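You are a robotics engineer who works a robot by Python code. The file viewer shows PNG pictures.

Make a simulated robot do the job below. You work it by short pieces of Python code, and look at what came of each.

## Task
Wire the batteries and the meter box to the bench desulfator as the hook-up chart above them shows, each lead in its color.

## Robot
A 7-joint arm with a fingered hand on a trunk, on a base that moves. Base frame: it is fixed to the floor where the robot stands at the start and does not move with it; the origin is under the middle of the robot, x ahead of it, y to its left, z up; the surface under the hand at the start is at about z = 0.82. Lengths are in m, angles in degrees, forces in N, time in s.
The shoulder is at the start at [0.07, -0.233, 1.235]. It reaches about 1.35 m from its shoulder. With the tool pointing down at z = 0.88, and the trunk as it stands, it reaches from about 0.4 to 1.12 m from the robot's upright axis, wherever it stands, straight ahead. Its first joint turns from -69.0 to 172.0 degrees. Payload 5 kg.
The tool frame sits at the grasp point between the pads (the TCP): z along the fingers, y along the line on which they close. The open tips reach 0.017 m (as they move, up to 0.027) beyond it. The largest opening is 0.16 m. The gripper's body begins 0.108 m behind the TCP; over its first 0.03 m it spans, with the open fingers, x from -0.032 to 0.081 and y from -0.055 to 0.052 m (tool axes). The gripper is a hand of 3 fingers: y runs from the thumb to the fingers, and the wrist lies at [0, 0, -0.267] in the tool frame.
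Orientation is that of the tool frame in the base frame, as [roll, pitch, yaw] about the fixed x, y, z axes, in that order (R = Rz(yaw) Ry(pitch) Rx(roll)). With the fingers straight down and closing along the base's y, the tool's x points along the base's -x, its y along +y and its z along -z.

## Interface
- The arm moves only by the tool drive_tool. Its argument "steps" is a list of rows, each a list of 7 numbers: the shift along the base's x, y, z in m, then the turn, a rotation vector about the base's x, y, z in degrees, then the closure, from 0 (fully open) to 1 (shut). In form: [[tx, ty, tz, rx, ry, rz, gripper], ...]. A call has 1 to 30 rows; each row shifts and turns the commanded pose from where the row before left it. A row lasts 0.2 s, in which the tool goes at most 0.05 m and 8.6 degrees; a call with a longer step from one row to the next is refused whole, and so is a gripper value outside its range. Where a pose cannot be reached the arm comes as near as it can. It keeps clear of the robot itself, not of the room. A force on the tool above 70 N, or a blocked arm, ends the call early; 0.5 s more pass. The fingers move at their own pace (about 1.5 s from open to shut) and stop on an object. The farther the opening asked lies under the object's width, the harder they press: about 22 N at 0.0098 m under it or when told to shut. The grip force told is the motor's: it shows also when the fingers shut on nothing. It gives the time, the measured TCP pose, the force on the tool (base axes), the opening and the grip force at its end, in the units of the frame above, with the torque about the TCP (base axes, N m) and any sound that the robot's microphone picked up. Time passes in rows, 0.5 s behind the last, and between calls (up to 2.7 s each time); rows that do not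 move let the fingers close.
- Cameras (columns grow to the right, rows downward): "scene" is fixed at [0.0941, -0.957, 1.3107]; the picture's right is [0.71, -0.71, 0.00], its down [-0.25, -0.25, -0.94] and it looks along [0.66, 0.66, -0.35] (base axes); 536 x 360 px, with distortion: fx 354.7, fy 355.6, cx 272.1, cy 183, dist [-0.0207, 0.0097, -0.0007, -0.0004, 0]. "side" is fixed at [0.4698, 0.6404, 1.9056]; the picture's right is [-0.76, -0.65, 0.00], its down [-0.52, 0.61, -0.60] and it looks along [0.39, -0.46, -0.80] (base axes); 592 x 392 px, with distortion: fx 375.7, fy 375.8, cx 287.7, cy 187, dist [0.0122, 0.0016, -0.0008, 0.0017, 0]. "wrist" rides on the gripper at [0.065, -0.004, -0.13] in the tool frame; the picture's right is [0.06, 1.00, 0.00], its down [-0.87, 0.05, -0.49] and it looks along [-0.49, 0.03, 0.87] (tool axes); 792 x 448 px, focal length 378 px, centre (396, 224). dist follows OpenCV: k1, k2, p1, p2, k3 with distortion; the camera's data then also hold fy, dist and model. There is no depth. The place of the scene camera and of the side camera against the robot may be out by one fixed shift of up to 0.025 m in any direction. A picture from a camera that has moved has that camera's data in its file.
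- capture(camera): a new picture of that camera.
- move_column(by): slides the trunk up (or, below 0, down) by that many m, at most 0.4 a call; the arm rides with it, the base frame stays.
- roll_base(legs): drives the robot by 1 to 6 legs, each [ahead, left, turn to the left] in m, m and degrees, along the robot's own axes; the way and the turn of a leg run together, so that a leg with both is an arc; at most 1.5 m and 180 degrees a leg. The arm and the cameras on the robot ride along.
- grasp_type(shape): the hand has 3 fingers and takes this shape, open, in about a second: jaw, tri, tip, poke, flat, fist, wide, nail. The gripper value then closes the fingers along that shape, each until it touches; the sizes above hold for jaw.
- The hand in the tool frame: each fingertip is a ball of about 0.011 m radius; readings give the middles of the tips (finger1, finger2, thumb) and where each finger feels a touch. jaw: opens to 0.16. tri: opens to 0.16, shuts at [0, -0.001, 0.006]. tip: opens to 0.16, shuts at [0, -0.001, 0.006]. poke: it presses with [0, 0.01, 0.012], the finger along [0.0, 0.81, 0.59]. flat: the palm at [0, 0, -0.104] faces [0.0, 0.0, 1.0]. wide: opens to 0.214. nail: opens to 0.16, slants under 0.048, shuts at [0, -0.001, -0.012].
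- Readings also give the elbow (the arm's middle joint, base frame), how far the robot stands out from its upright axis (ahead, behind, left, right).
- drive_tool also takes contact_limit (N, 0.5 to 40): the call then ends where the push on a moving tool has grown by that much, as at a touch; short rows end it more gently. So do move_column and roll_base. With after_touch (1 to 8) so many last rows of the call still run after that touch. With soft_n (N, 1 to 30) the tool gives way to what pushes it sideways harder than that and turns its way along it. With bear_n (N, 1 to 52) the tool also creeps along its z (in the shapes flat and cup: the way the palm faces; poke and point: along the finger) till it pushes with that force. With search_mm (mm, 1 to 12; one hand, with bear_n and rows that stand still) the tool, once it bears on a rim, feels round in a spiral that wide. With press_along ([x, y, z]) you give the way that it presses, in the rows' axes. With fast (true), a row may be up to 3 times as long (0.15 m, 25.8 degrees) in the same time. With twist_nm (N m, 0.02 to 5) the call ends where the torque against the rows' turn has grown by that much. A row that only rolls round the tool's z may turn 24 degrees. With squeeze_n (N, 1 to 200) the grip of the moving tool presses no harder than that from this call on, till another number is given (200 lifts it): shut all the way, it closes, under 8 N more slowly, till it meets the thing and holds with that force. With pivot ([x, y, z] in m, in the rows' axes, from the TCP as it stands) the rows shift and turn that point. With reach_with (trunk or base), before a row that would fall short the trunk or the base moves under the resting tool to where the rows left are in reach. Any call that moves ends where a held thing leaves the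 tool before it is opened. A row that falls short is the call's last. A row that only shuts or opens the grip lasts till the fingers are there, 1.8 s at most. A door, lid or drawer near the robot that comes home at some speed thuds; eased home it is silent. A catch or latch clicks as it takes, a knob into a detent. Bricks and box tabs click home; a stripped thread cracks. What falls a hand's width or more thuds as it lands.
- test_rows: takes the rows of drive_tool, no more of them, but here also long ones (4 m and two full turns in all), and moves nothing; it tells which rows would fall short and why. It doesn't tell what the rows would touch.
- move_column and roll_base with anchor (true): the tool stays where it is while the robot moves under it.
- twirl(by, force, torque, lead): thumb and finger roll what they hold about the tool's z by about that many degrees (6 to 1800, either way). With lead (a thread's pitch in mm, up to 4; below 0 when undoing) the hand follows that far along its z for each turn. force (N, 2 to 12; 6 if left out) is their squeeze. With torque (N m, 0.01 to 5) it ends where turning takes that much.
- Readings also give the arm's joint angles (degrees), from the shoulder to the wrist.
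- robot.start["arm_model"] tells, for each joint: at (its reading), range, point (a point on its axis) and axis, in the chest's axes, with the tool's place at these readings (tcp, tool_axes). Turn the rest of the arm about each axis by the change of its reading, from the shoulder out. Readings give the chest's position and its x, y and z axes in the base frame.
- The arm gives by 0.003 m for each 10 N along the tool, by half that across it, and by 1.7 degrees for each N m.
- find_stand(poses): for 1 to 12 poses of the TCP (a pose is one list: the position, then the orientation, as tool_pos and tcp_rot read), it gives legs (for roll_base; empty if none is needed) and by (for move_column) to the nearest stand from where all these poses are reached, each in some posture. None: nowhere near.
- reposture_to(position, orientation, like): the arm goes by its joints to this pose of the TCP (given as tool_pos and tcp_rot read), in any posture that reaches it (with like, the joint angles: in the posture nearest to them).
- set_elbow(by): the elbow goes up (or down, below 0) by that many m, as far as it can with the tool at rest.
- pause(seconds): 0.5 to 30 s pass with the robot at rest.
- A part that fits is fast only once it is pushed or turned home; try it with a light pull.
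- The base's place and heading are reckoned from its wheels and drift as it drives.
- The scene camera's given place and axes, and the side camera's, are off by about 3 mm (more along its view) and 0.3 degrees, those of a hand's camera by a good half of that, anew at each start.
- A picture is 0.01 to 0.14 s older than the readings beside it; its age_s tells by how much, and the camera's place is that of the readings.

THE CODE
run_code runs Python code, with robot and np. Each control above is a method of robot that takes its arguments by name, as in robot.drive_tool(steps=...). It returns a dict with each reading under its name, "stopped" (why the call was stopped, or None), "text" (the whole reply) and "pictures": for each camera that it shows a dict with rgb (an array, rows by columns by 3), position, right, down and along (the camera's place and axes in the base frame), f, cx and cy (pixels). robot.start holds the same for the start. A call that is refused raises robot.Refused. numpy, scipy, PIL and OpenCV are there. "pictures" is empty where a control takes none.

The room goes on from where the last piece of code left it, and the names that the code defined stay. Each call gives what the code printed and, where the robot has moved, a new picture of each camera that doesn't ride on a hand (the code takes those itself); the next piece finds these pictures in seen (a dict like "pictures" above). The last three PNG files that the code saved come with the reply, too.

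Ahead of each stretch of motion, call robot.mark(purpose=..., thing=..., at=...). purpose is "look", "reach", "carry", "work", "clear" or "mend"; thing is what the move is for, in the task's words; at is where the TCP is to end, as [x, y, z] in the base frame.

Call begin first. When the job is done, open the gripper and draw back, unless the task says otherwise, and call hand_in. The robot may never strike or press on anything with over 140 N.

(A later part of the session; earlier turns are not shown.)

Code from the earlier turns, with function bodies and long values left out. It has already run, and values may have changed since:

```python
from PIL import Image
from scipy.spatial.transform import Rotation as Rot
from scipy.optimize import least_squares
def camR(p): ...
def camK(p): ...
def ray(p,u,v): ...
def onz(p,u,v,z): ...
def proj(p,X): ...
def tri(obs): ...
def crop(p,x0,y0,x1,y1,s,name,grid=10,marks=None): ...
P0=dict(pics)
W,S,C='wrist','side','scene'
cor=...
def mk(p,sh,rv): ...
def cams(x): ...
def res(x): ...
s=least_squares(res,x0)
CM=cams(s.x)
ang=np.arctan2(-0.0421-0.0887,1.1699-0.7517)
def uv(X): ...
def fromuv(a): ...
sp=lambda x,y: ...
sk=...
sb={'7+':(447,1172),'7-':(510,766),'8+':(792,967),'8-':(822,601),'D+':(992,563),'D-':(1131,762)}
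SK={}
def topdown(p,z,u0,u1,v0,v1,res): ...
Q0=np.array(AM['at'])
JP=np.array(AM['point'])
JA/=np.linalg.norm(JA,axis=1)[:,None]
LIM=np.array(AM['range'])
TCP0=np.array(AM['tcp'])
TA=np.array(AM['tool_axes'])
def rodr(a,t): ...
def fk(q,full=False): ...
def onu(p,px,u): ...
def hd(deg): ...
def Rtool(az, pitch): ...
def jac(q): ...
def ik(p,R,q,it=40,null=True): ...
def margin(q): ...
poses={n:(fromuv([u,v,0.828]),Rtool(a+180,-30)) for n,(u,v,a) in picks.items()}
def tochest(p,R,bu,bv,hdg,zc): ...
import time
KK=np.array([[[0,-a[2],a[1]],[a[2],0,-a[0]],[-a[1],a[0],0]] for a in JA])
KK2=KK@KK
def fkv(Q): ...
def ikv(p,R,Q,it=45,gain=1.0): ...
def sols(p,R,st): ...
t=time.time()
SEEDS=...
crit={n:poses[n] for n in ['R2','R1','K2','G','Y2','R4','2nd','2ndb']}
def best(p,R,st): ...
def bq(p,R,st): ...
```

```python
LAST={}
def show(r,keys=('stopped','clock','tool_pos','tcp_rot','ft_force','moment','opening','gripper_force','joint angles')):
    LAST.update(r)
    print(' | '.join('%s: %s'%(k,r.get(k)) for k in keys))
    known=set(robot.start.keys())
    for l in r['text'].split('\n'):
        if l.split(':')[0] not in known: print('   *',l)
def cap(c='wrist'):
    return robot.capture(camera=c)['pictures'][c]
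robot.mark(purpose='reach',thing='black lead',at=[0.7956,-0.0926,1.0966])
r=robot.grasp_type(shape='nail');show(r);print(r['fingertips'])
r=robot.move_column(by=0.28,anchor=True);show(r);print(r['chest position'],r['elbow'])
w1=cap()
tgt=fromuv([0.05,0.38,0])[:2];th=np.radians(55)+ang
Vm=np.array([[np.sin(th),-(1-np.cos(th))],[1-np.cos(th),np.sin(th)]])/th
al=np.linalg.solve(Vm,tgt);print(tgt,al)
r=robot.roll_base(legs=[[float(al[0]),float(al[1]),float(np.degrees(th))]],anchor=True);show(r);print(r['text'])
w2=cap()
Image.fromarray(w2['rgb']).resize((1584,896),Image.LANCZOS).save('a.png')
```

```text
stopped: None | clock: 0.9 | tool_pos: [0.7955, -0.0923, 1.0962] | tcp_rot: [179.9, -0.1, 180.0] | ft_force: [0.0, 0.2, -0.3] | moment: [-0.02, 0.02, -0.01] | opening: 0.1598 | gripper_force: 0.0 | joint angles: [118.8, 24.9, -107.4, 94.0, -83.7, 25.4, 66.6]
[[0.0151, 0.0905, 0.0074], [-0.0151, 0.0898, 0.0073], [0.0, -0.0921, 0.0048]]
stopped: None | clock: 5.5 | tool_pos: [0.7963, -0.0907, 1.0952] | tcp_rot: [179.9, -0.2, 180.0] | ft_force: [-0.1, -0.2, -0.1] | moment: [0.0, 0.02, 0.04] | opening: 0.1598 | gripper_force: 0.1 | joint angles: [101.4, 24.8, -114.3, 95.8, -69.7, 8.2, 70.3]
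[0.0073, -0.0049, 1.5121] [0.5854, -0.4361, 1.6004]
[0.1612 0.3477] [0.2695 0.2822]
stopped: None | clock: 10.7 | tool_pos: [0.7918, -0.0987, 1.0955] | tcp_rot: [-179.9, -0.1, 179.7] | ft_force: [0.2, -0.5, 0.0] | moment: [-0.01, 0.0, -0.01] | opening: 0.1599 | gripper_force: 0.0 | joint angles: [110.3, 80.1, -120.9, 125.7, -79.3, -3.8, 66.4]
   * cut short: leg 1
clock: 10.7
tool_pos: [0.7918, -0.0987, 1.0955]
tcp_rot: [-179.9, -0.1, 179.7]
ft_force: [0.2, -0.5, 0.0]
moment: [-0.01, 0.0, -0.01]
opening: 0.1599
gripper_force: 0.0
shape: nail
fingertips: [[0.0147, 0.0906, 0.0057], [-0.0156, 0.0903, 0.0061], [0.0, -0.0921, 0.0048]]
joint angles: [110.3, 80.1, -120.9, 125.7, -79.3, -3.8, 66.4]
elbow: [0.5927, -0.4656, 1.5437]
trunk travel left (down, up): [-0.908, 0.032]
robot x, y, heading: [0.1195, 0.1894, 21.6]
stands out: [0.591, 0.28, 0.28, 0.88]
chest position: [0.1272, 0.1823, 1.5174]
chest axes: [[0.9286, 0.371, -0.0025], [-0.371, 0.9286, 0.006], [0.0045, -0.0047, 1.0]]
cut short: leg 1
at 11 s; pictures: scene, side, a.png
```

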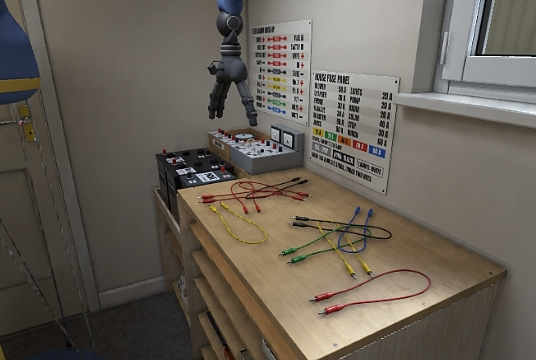

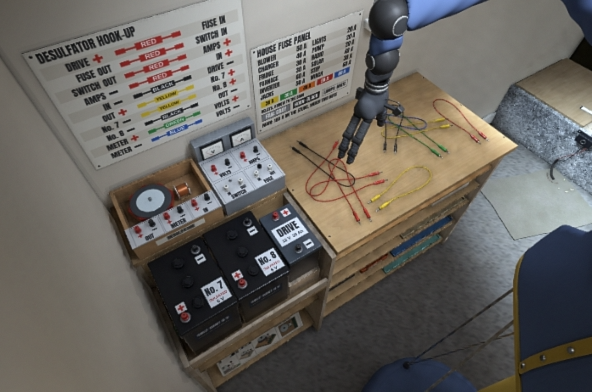

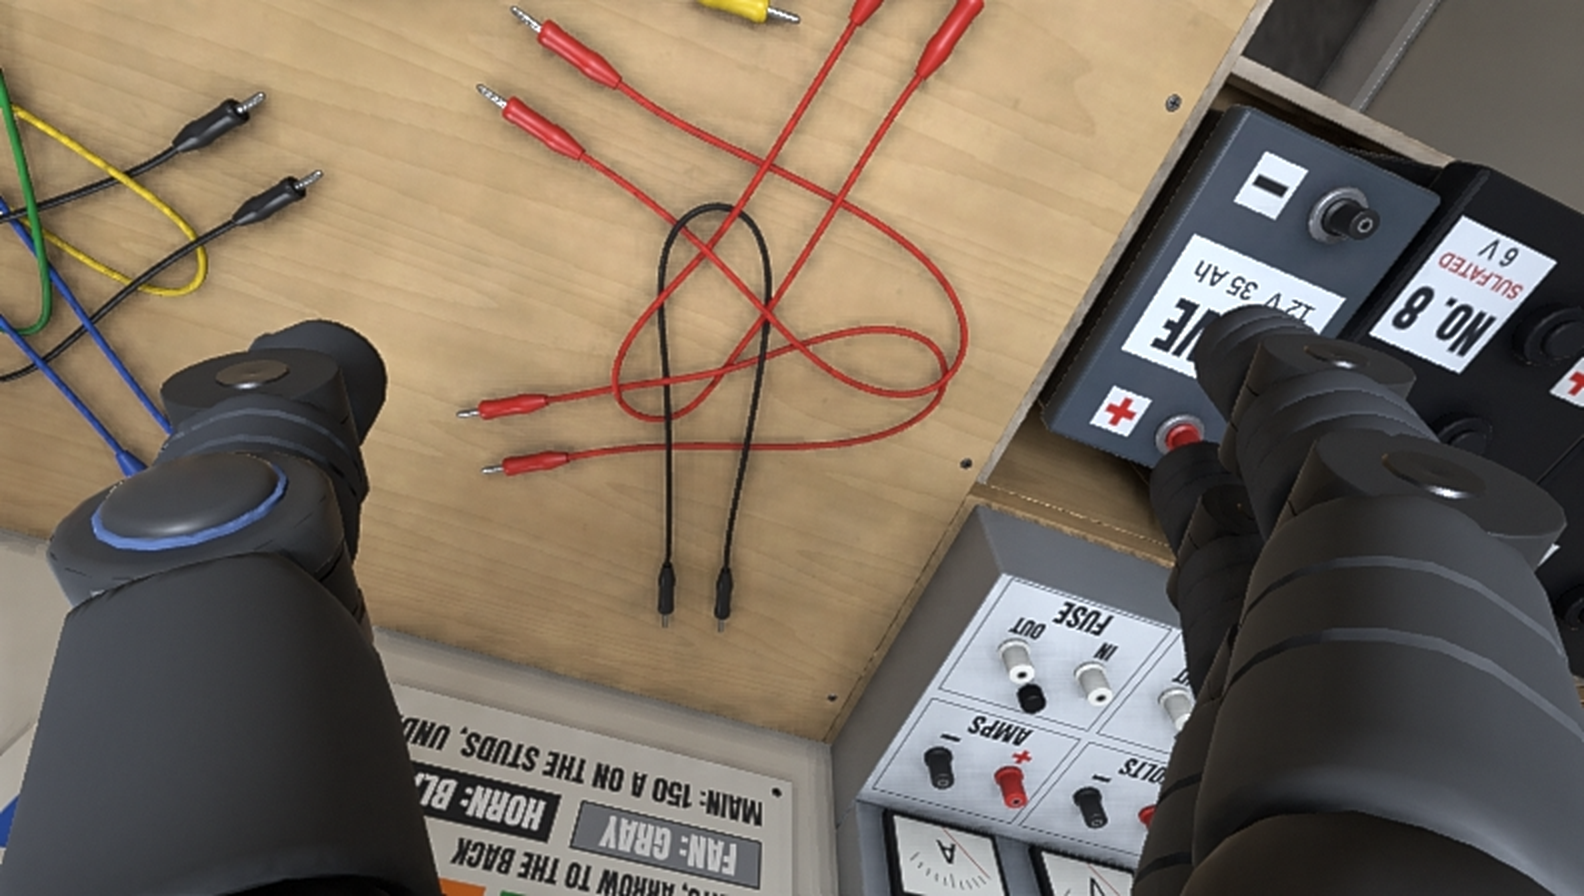

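```python
stn=(0.0575,0.2164,39,1.517)
for n in ['K1','R3','Y1','B']: crit[n]=poses[n]
for st in [stn,(0.05,0.38,55,1.517)]:
    print(st,' '.join('%s:%d'%(n,best(p,R,st)) for n,(p,R) in crit.items()))
for pos in [(0.85,0.08),(0.77,0.36)]:
    o=''
    for az in range(-20,141,20):
        q=bq(fromuv([*pos,.828]),Rtool(az,-30),stn)
        o+=' %d:%s'%(az,'--' if q is None else '%d(%d,%d)'%(margin(q),q[2],q[6]))
    print(pos,o)
```

```text
(0.0575, 0.2164, 39, 1.517) R2:17 R1:-1 K2:30 G:17 Y2:19 R4:9 2nd:-1 2ndb:3 2nd9:0 2nd11:6 O+:38 O-:41 FOUT:38 7+:33 D-:28 8+:24 K1:52 R3:28 Y1:33 B:65
(0.05, 0.38, 55, 1.517) R2:34 R1:6 K2:47 G:29 Y2:17 R4:27 2nd:12 2ndb:0 2nd9:12 2nd11:21 O+:47 O-:41 FOUT:30 7+:33 D-:19 8+:25 K1:54 R3:42 Y1:42 B:46
(0.85, 0.08)  -20:24(-114,-111) 0:18(-121,-129) 20:15(-127,-144) 40:13(-131,-157) 60:3(-135,-168) 80:-- 100:7(-124,164) 120:11(1,9) 140:22(8,2)
(0.77, 0.36)  -20:30(-112,-87) 0:24(-118,-105) 20:19(-124,-122) 40:15(-129,-137) 60:13(-133,-151) 80:8(-136,-163) 100:-- 120:1(-128,170) 140:8(-130,157)
at 11 s; pictures: none, as the robot has not moved
```

```python
def legto(cur,tgt):
    c=np.radians(cur[2]);th=np.radians(tgt[2]-cur[2])
    d=np.array([[np.cos(c),np.sin(c)],[-np.sin(c),np.cos(c)]])@(np.array(tgt[:2])-cur[:2])
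    Vm=np.array([[np.sin(th),-(1-np.cos(th))],[1-np.cos(th),np.sin(th)]])/th if abs(th)>1e-4 else np.eye(2)
    a=np.linalg.solve(Vm,d);return [float(a[0]),float(a[1]),float(np.degrees(th))]
leg=legto(LAST['robot x, y, heading'],[0.161,0.348,37.6]);print(leg)
robot.mark(purpose='reach',thing='black lead',at=[0.886,0.256,1.095])
r=robot.roll_base(legs=[leg]);show(r);print(r['robot x, y, heading'],r['chest position'],r['elbow'])
w3=cap()
Image.fromarray(w3['rgb']).resize((1584,896),Image.LANCZOS).save('a.png')
```

```text
[0.11479585691390519, 0.11778565078544939, 16.0]
stopped: None | clock: 12.6 | tool_pos: [0.8846, 0.2539, 1.0965] | tcp_rot: [-179.8, -0.3, -164.3] | ft_force: [0.6, 0.1, -0.3] | moment: [0.0, -0.03, 0.01] | opening: 0.1599 | gripper_force: 0.1 | joint angles: [110.2, 79.9, -121.0, 125.7, -79.3, -3.8, 66.6]
[0.1569, 0.3431, 37.8] [0.1694, 0.3417, 1.5166] [0.7966, -0.1521, 1.5447]
at 13 s; pictures: scene, side, a.png
```

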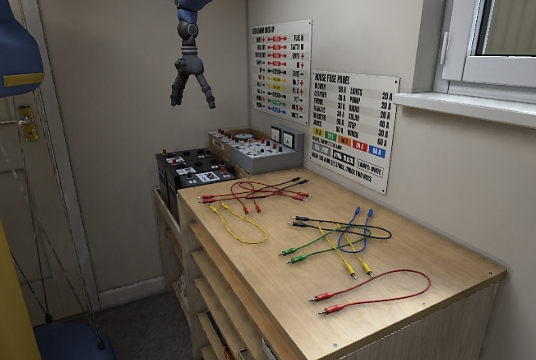

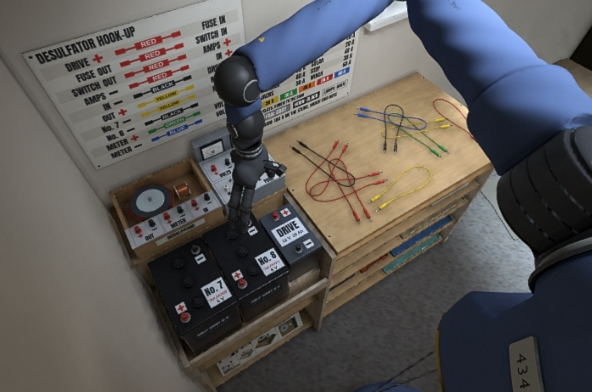

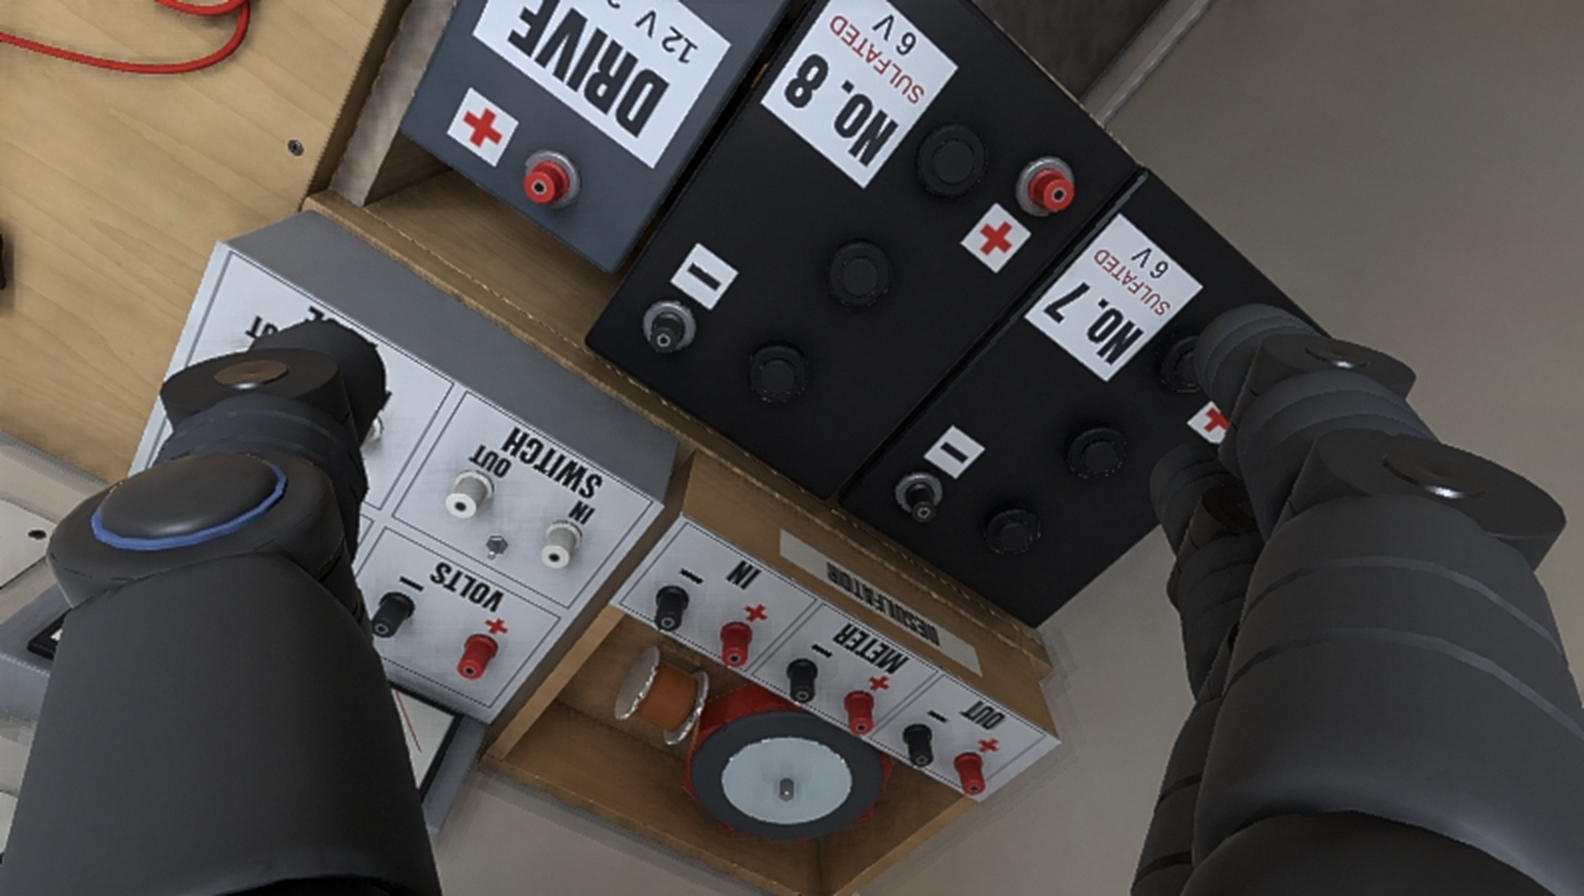

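```python
crop(w3,180,220,530,420,5,'a.png',grid=20)
crop(w3,130,60,550,270,4,'b.png',grid=20)
crop(P0[W],440,300,600,420,8,'c.png',grid=10)
```

```text
at 13 s; pictures: a.png, b.png, c.png
```

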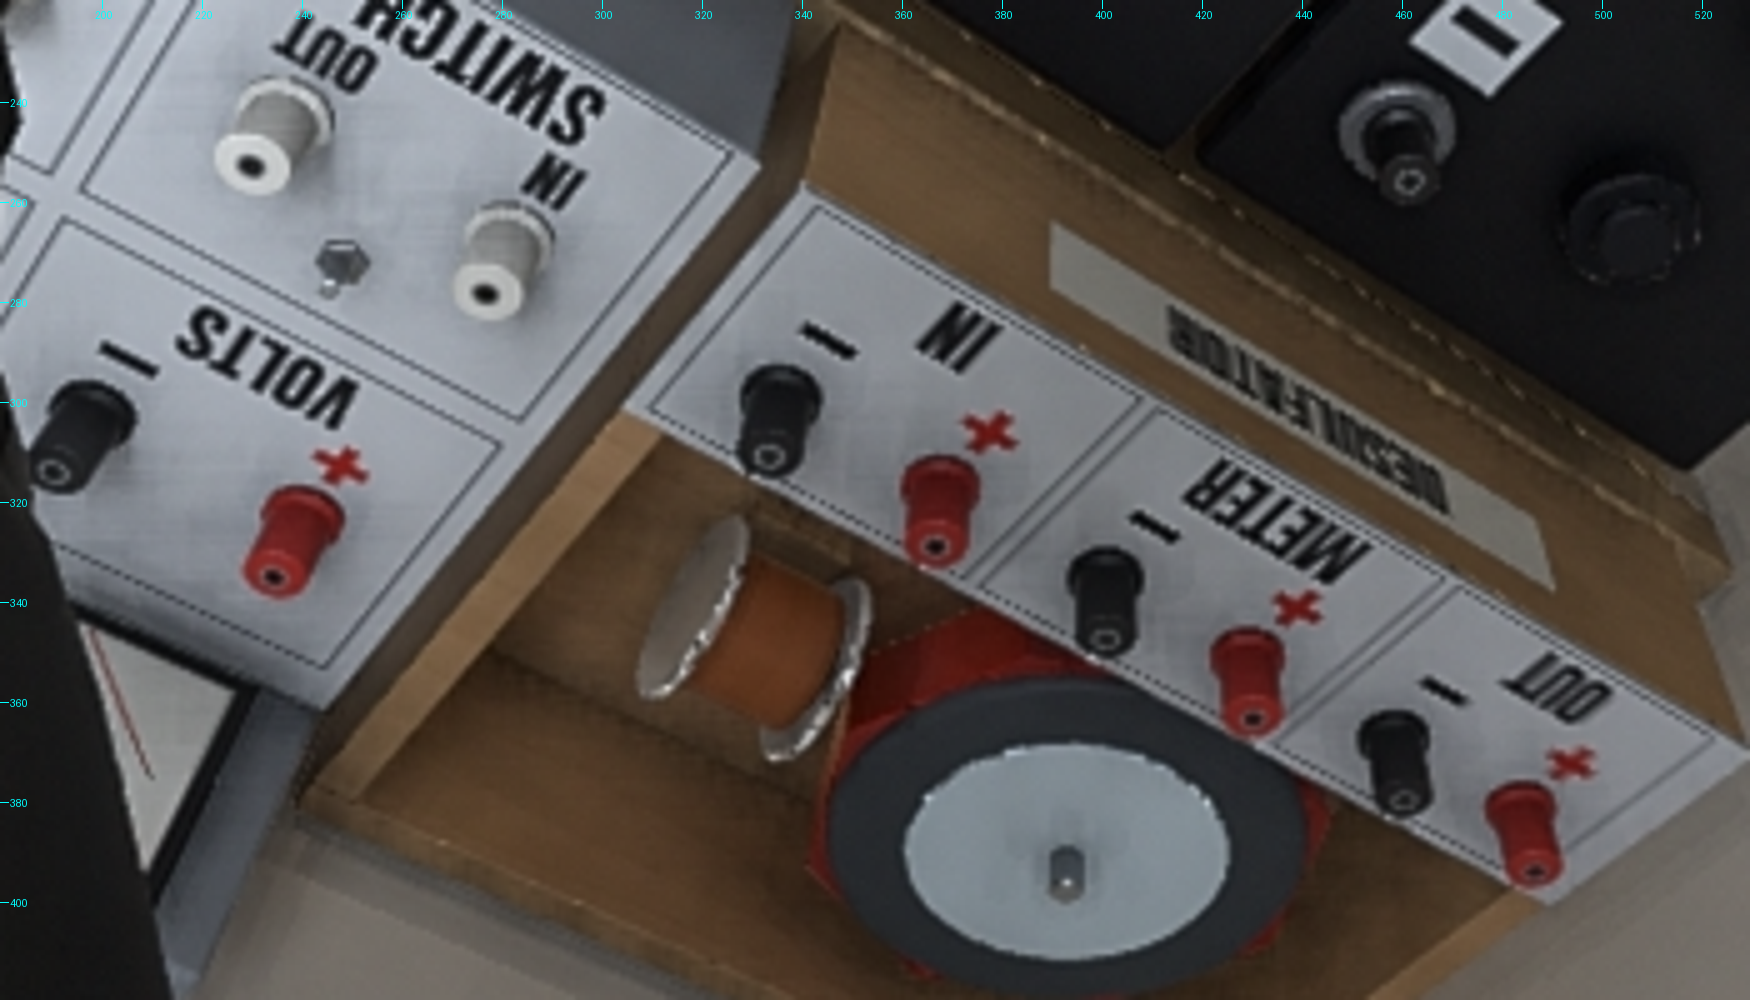

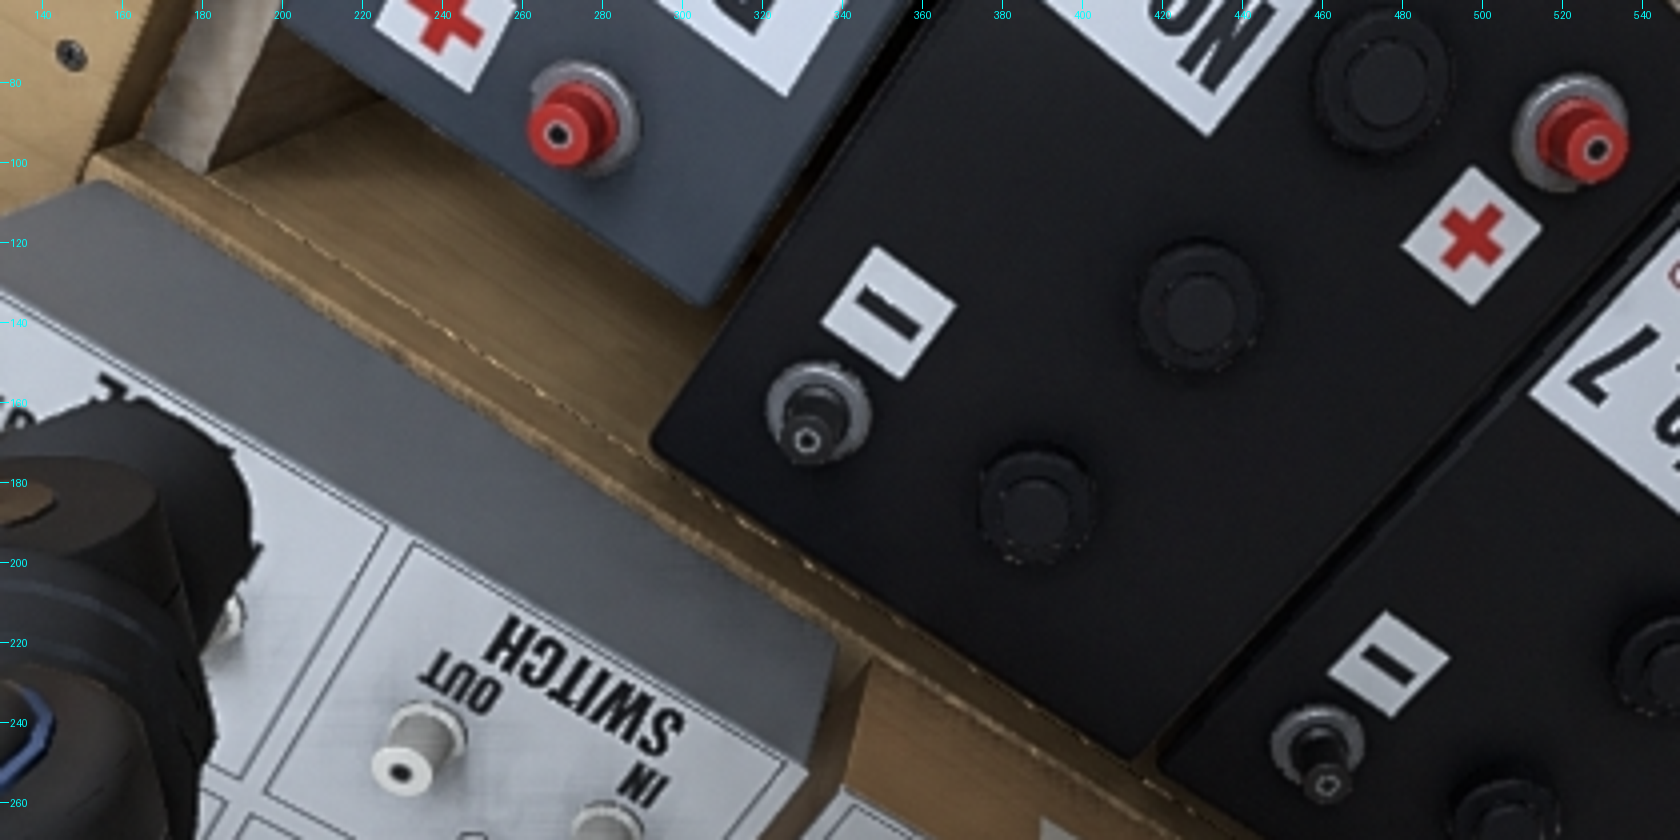

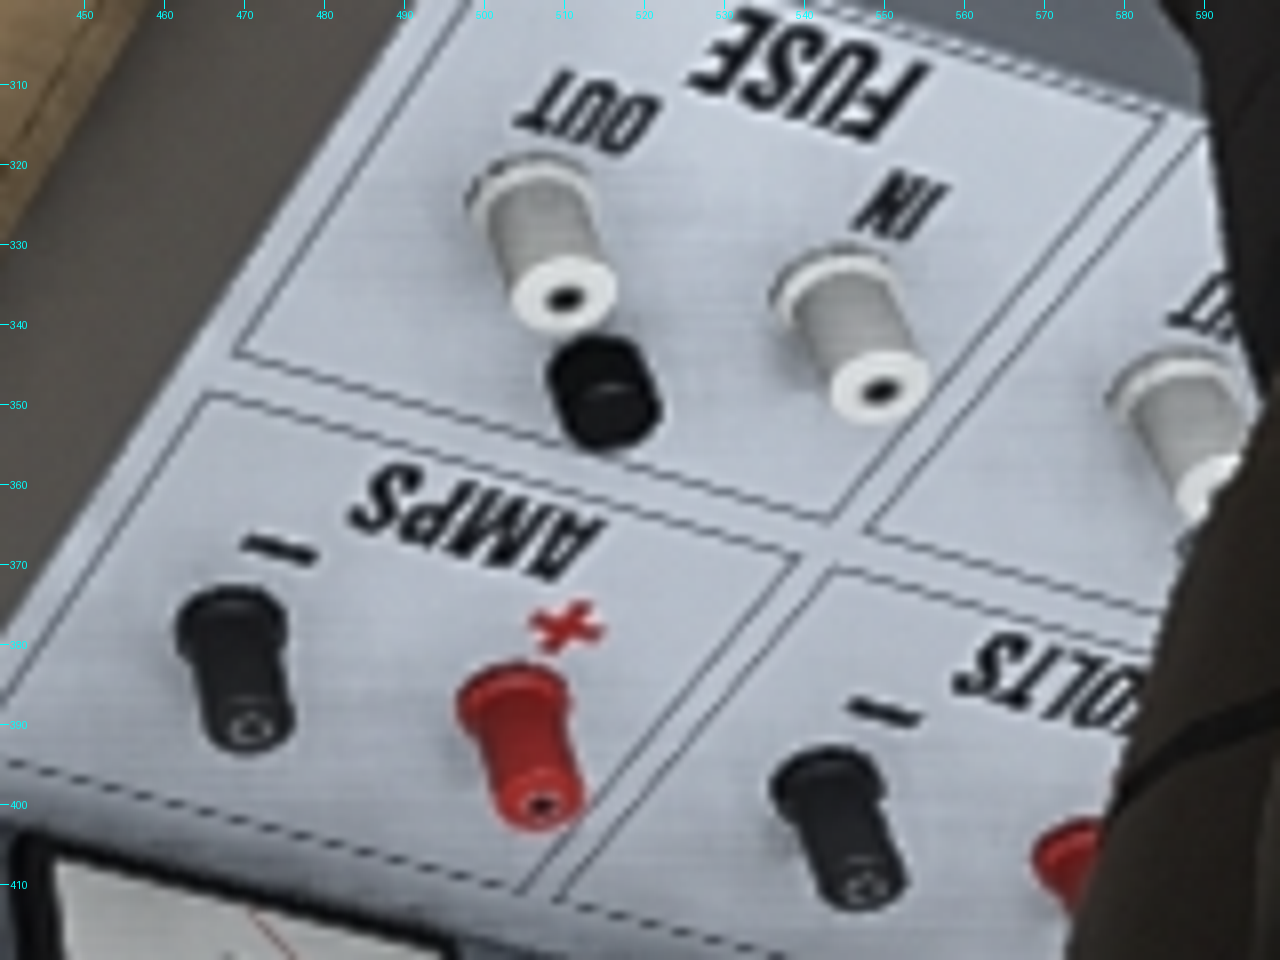

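```python
A5=lambda x,y:(180+x/5-.5,220+y/5-.5);B4=lambda x,y:(130+x/4-.5,60+y/4-.5);C8=lambda x,y:(440+x/8-.5,300+y/8-.5)
W3='w3'
o3={'SOUT':A5(250,166),'SIN':A5(485,294),'V-':A5(52,471),'V+':A5(273,577),'I-':A5(769,456),'I+':A5(935,546),'M-':A5(1106,639),'M+':A5(1253,719),'O-':A5(1404,799),'O+':A5(1535,871),'7-':A5(1410,180),'8-':B4(807,440),'8+':B4(1597,149),'D+':B4(558,135),'s1':B4(71,54)}
o0={'FOUT':C8(565,298),'FIN':C8(879,391),'A-':C8(251,727),'A+':C8(541,804),'V-':C8(866,888)}
for n,p in list(sk.items())+list(sb.items()): cor.setdefault(n,{})[S]=sp(*p)
for n,p in o3.items(): cor[n][W3]=p
for n,p in o0.items(): cor[n][W]=p
cor['lab8']={W3:(865/2-.5,187/2-.5),S:sp(977,766)}
cor['lab8']={W3:(762/2-.5,105/2-.5),W:(1369/2-.5,336/2-.5),S:sp(977,766)}
cor['lab8b']={W3:(865/2-.5,187/2-.5),W:(1454/2-.5,372/2-.5),S:sp(868,822)}
cor['mfr']={W3:(217/2-.5,242/2-.5),W:(1002/2-.5,573/2-.5),S:sp(1052,328),C:(150+917/9-.5,110+437/9-.5)}
names=list(cor)
def planar(p,t):
    R=Rot.from_euler('z',t[2]).as_matrix();q=dict(p);q['position']=R@p['position']+[t[0],t[1],0]
    for k in('right','down','along'):q[k]=R@p[k]
    return q
def cams(x):
    t=x[15:18]
    return {W:planar(P0[W],t),S:planar(mk(P0[S],x[0:3]+x[3:6],x[6:9]),t),C:planar(mk(P0[C],x[0:3]+x[9:12],x[12:15]),t),W3:w3}
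front=['O+','O-','M+','M-','I+','I-','SIN','SOUT','FIN','FOUT','V+','V-','A+','A-']
def res(x):
    cm=cams(x);o=[];X={}
    for i,n in enumerate(names):
        X[n]=x[18+3*i:21+3*i]
        for c,uv_ in cor[n].items(): o+=list((proj(cm[c],X[n])-uv_)/(0.3 if c in(W,W3) else 0.6))
    o+=list(x[0:3]/0.015)+list(x[3:6]/0.003)+list(x[9:12]/0.003)+list(x[6:9]/0.005)+list(x[12:15]/0.005)
    for g in (front[:6],front[6:],['7+','7-','8+','8-'],['D+','D-'],['s1','s2','s3','s4','s5']):
        zs=np.array([X[n][2] for n in g]);o+=list((zs-zs.mean())/0.0005)
    return np.array(o)
cm0=dict(CM);cm0[W3]=w3
x0=np.r_[s.x[:15],0,0,0,np.concatenate([tri([(cm0[c],*uv_) for c,uv_ in cor[n].items()])[0] for n in names])]
s2=least_squares(res,x0,loss='soft_l1');print(s2.cost,s2.x[:18])
CM=cams(s2.x);XW={n:s2.x[18+3*i:21+3*i] for i,n in enumerate(names)}
d=XW['s3']-XW['s2'];ang=np.arctan2(d[1],d[0]);d=XW['O+']-XW['FOUT'];print(np.degrees(ang),np.degrees(np.arctan2(d[1],d[0]))-90)
U=np.array([np.cos(ang),np.sin(ang),0]);V=np.array([-np.sin(ang),np.cos(ang),0])
for n in SK: SK[n]=XW[n].copy();print(n,SK[n],uv(SK[n]))
for n in ['s1','s2','s3','s4','s5','k1a','k1b','mfr','lab8']:print(n,XW[n],uv(XW[n]))
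def fixcam(p,c):
    q=dict(CM[c]);q['rgb']=p['rgb'];return q
```

```text
19.41098281991656 [-0.0055 -0.0068 -0.0158 -0.0009 -0.0003  0.0007  0.0008  0.0016  0.0004  0.0007  0.     -0.0012 -0.0031 -0.0003 -0.0068 -0.0051 -0.006  -0.0075]
-17.825030539471197 -18.072102434916758
O+ [1.179  0.4732 0.919 ] [0.9775 0.8114 0.919 ]
O- [1.1653 0.4314 0.9189] [0.9773 0.7674 0.9189]
M+ [1.1513 0.3864 0.9189] [0.9777 0.7203 0.9189]
M- [1.1377 0.3447 0.919 ] [0.9775 0.6764 0.919 ]
I+ [1.1231 0.2994 0.9189] [0.9775 0.6288 0.9189]
I- [1.1096 0.2579 0.9189] [0.9774 0.5852 0.9189]
V+ [1.1822 0.1615 0.9181] [1.076  0.5156 0.9181]
V- [1.1654 0.1123 0.9183] [1.0751 0.4636 0.9183]
A+ [1.147  0.0555 0.918 ] [1.0749 0.4039 0.918 ]
A- [1.131  0.0065 0.918 ] [1.0747 0.3524 0.918 ]
SIN [1.0873 0.1922 0.918 ] [0.9763 0.5158 0.918 ]
SOUT [1.0712 0.1428 0.9181] [0.9761 0.4639 0.9181]
FIN [1.0525 0.0858 0.918 ] [0.9757 0.4039 0.918 ]
FOUT [1.0366 0.0368 0.918 ] [0.9755 0.3523 0.918 ]
7+ [0.9001 0.5485 0.8468] [0.689  0.7977 0.8468]
7- [1.0398 0.3889 0.8468] [0.8708 0.6885 0.8468]
8+ [0.8484 0.3748 0.8468] [0.6929 0.6165 0.8468]
8- [0.9843 0.2123 0.8467] [0.8721 0.5035 0.8467]
D+ [0.9285 0.1355 0.845 ] [0.8425 0.4132 0.845 ]
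D- [0.7948 0.1784 0.8448] [0.7021 0.4131 0.8448]
s1 [0.9556 0.0107 0.8225] [0.9065 0.3027 0.8225]
s2 [0.7472 0.0773 0.8226] [0.6877 0.3023 0.8226]
s3 [ 1.1643 -0.0569  0.8226] [1.1259 0.3023 0.8226]
s4 [ 0.49   -0.7215  0.8225] [ 0.6874 -0.5369  0.8225]
s5 [ 0.6998 -0.7881  0.8226] [ 0.9075 -0.5361  0.8226]
k1a [ 1.0962 -0.1794  0.8277] [1.0985 0.1647 0.8277]
k1b [ 1.099  -0.1403  0.827 ] [1.0892 0.2029 0.827 ]
mfr [0.9824 0.0202 0.8975] [0.9291 0.32   0.8975]
lab8 [0.8604 0.2263 0.821 ] [0.7498 0.4788 0.821 ]
at 13 s; pictures: none, as the robot has not moved
```

```python
from scipy.spatial.transform import Slerp
from scipy.interpolate import CubicSpline, PchipInterpolator
ZT=0.8225;ZP=0.828
def pose(r=None):
    r=r or LAST
    return np.array(r['tool_pos']),Rot.from_euler('xyz',r['tcp_rot'],degrees=True).as_matrix()
G={'g':0.0}
def gof(w): return float(np.clip(1-w/0.16,0,1))
def mkrows(wps,start=None,vmax=0.04,wmax=7.5,ease=True,smooth=0.25):
    # wps: list of (p,R,g); flowing path through rounded corners
    p0,R0_=start or pose();Ps=[p0]+[np.array(w[0],float) for w in wps];Rs=[R0_]+[w[1] for w in wps];gs=[G['g']]+[w[2] for w in wps]
    L=[max(np.linalg.norm(Ps[i+1]-Ps[i])/vmax,np.degrees(np.linalg.norm(Rot.from_matrix(Rs[i+1]@Rs[i].T).as_rotvec()))/wmax,0.3) for i in range(len(wps))]
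    T=np.r_[0,np.cumsum(L)];n=int(np.ceil(T[-1]))+(2 if ease and T[-1]>1.5 else 0)
    w=np.ones(n)
    if ease and n>=4: w[0]=0.55;w[-1]=0.4;w[-2]=0.8
    ts=np.r_[0,np.cumsum(w)]/w.sum()*T[-1];ts[-1]=T[-1]
    P=np.stack([np.interp(ts,T,np.array(Ps)[:,k]) for k in range(3)],1)
    if smooth and n>3: P[1:-1]=(1-2*smooth)*P[1:-1]+smooth*(P[:-2]+P[2:]) if len(wps)>1 else P[1:-1]
    RR=Slerp(T,Rot.from_matrix(np.array(Rs)))(np.clip(ts,0,T[-1]));gg=np.interp(ts,T,gs)
    return [[*map(float,P[i+1]-P[i]),*map(float,(RR[i+1]*RR[i].inv()).as_rotvec(degrees=True)),float(gg[i+1])] for i in range(n)]
def test(rows):
    ok=True
    if len(rows)>30:
        k=int(np.ceil(len(rows)/30));rr=[]
        for i in range(0,len(rows),k):
            c=np.array(rows[i:i+k]);Rr=Rot.identity()
            for x in c: Rr=Rot.from_rotvec(x[3:6],degrees=True)*Rr
            rr.append([*map(float,c[:,:3].sum(0)),*map(float,Rr.as_rotvec(degrees=True)),float(c[-1,6])])
        rows=rr
    t=robot.test_rows(steps=rows)['text']
    if not t.startswith('every row is in reach'): print('TEST:',t);ok=False
    return ok
def drive(rows,quiet=False,**kw):
    for i in range(0,len(rows),30):
        r=robot.drive_tool(steps=rows[i:i+30],**kw);G['g']=rows[min(i+29,len(rows)-1)][6]
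        if quiet and not r['stopped']: LAST.update(r)
        else: show(r)
        if r['stopped']: break
    return r
def go(wps,kw={},**k):
    rows=mkrows(wps,**k)
    if not test(rows): raise RuntimeError('not in reach')
    return drive(rows,**kw)
def mark(p,t,at): robot.mark(purpose=p,thing=t,at=[round(float(x),4) for x in at])
def azof(d): return np.degrees(np.arctan2(d@V,d@U))
def plugfrom(p,tip,rear,z=ZP):
    a=onz(p,*tip,z);b=onz(p,*rear,z);d=(a-b);L=np.linalg.norm(d);return a,d/L,L
C4=lambda x,y:(220+x/4-.5,y/4-.5)
for tip,rear in [((449,1254),(455,1124)),((561,1263),(571,1137)),((143,18),(358,169)),((76,174),(284,310)),((35,828),(216,801)),((84,941),(257,914))]:
    a,d,L=plugfrom(CM[W],C4(*tip),C4(*rear));print(uv(a),azof(d),L)
a,d,L=plugfrom(CM[W],C4(561,1263),C4(571,1137))
ctr=a-d*0.030;Rp=Rtool(azof(d)+180,-30)
hov=ctr-Rp[:,2]*0.045
mark('reach','black lead',hov)
Rm=Slerp([0,1],Rot.from_matrix([pose()[1],Rp]))(0.8).as_matrix()
r=go([(fromuv([0.97,0.23,0.99]),Rm,gof(0.04)),(hov,Rp,gof(0.022))])
print(r['fingertips'],r['elbow'],hov)
w=cap();crop(w,200,60,600,400,4,'a.png',grid=20)
```

```text
[1.0983 0.1647 0.828 ] 14.184181875094515 0.05746536048451751
[1.0883 0.2026 0.828 ] 14.838314051689709 0.056132796310330406
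[ 0.7629 -0.0051  0.828 ] -103.37886960832138 0.05524868258380112
[ 0.8008 -0.014   0.828 ] -102.9622888482853 0.054868303315233284
[0.9814 0.0037 0.828 ] -59.890315646648155 0.05571416131910701
[1.0154 0.0238 0.828 ] -59.07154895624613 0.05566483733942621
stopped: None | clock: 16.7 | tool_pos: [1.0434, -0.1386, 0.8676] | tcp_rot: [179.9, 30.0, 177.0] | ft_force: [0.7, -0.3, -0.4] | moment: [0.0, -0.02, -0.02] | opening: 0.0217 | gripper_force: 0.0 | joint angles: [110.2, 110.9, -144.5, 98.0, -26.3, -23.7, 18.2]
   * joints allow a turn about the tool's z of: [190.0, -200.0]
[[0.0157, 0.0223, -0.011], [-0.0144, 0.0215, -0.0115], [0.0003, -0.0229, -0.0136]] [0.5546, -0.3193, 1.4279] [ 1.0456 -0.1375  0.867 ]
at 17 s; pictures: scene, side, a.png
```

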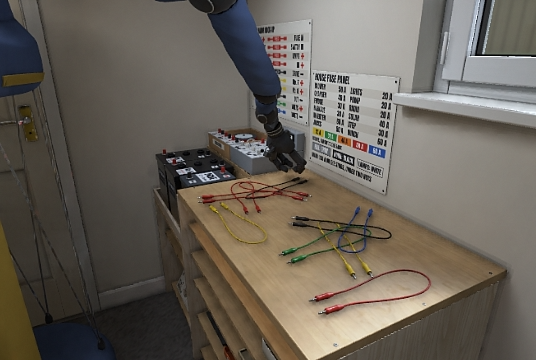

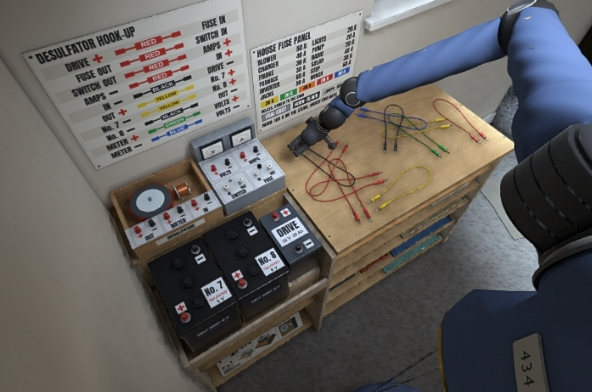

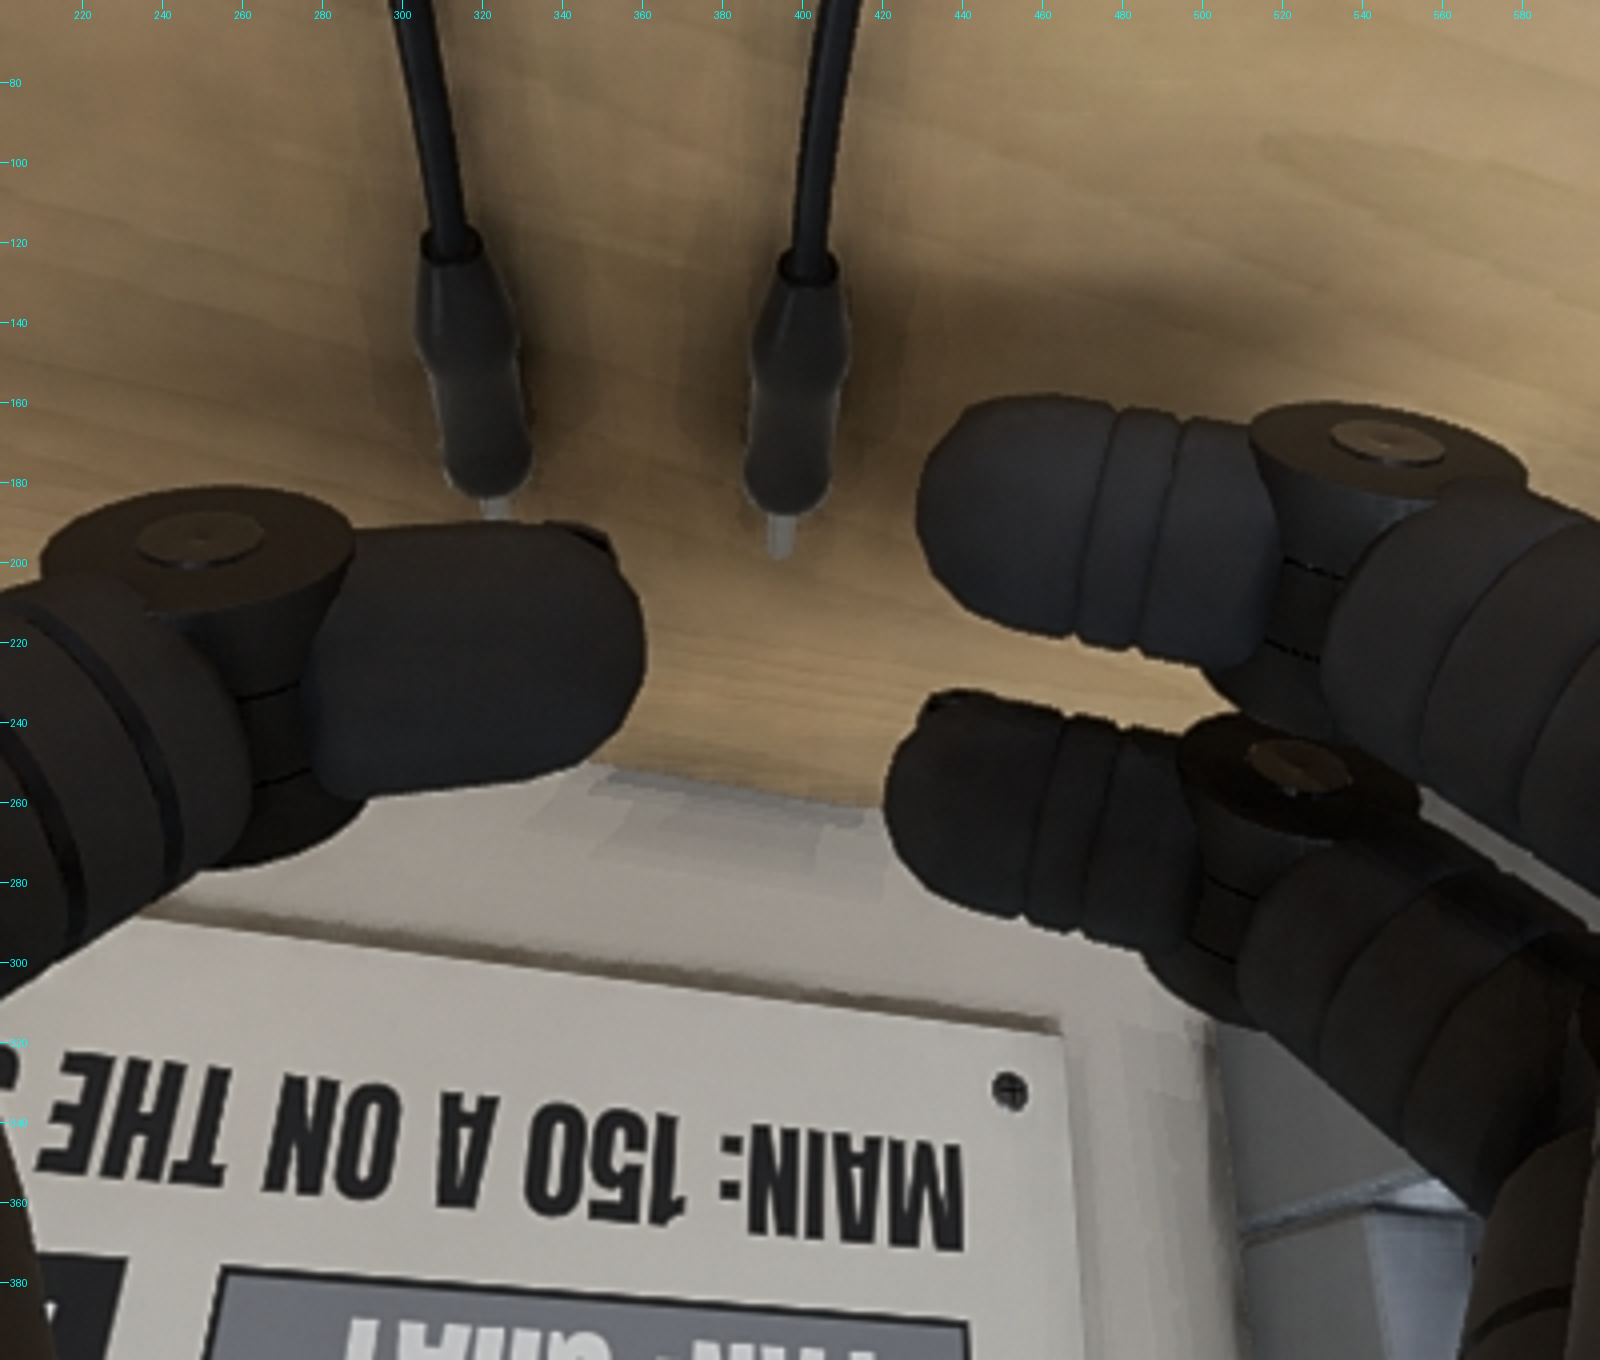

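```python
wK=w
def toolcam(w,r=None):
    p,R=pose(r);q=dict(w);q['position']=R.T@(w['position']-p)
    for k in('right','down','along'):q[k]=R.T@w[k]
    return q
tc=toolcam(w);print({k:v for k,v in tc.items() if k!='rgb'})
def onx(p,u,v,x):
    o,r=ray(p,u,v);return o+r*(x-o[0])/r[0]
for t in LAST['fingertips']: print(t,proj(tc,t))
print('f1 DIP',onx(tc,546,170,0.027),'f2 DIP',onx(tc,524,251,-0.003),'th IP',onx(tc,249,194,0.014))
im=(np.clip((w['rgb']/255.)**0.6,0,1)*255).astype(np.uint8)
crop({'rgb':im},0,0,792,448,2,'a.png',grid=50)
g=lambda p:{'rgb':(np.clip((p['rgb']/255.)**0.6,0,1)*255).astype(np.uint8)}
crop(g(seen['scene']),235,80,325,190,10,'b.png')
crop(g(seen['side']),275,65,385,170,10,'c.png')
```

```text
{'position': array([ 0.066 , -0.0071, -0.1309]), 'right': array([ 0.0639,  0.998 , -0.0008]), 'down': array([-0.8697,  0.0552, -0.4905]), 'along': array([-0.4895,  0.0321,  0.8715]), 'f': 377.6, 'cx': 396.0, 'cy': 224.0, 'age_s': 0.034}
[0.0157, 0.0223, -0.011] [471.5621 184.8243]
[-0.0144, 0.0215, -0.0115] [456.9727 257.706 ]
[0.0003, -0.0229, -0.0136] [339.4117 220.2734]
f1 DIP [ 0.027   0.0411 -0.023 ] f2 DIP [-0.003   0.0416 -0.0222] th IP [ 0.014  -0.0492 -0.0247]
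at 17 s; pictures: a.png, b.png, c.png
```

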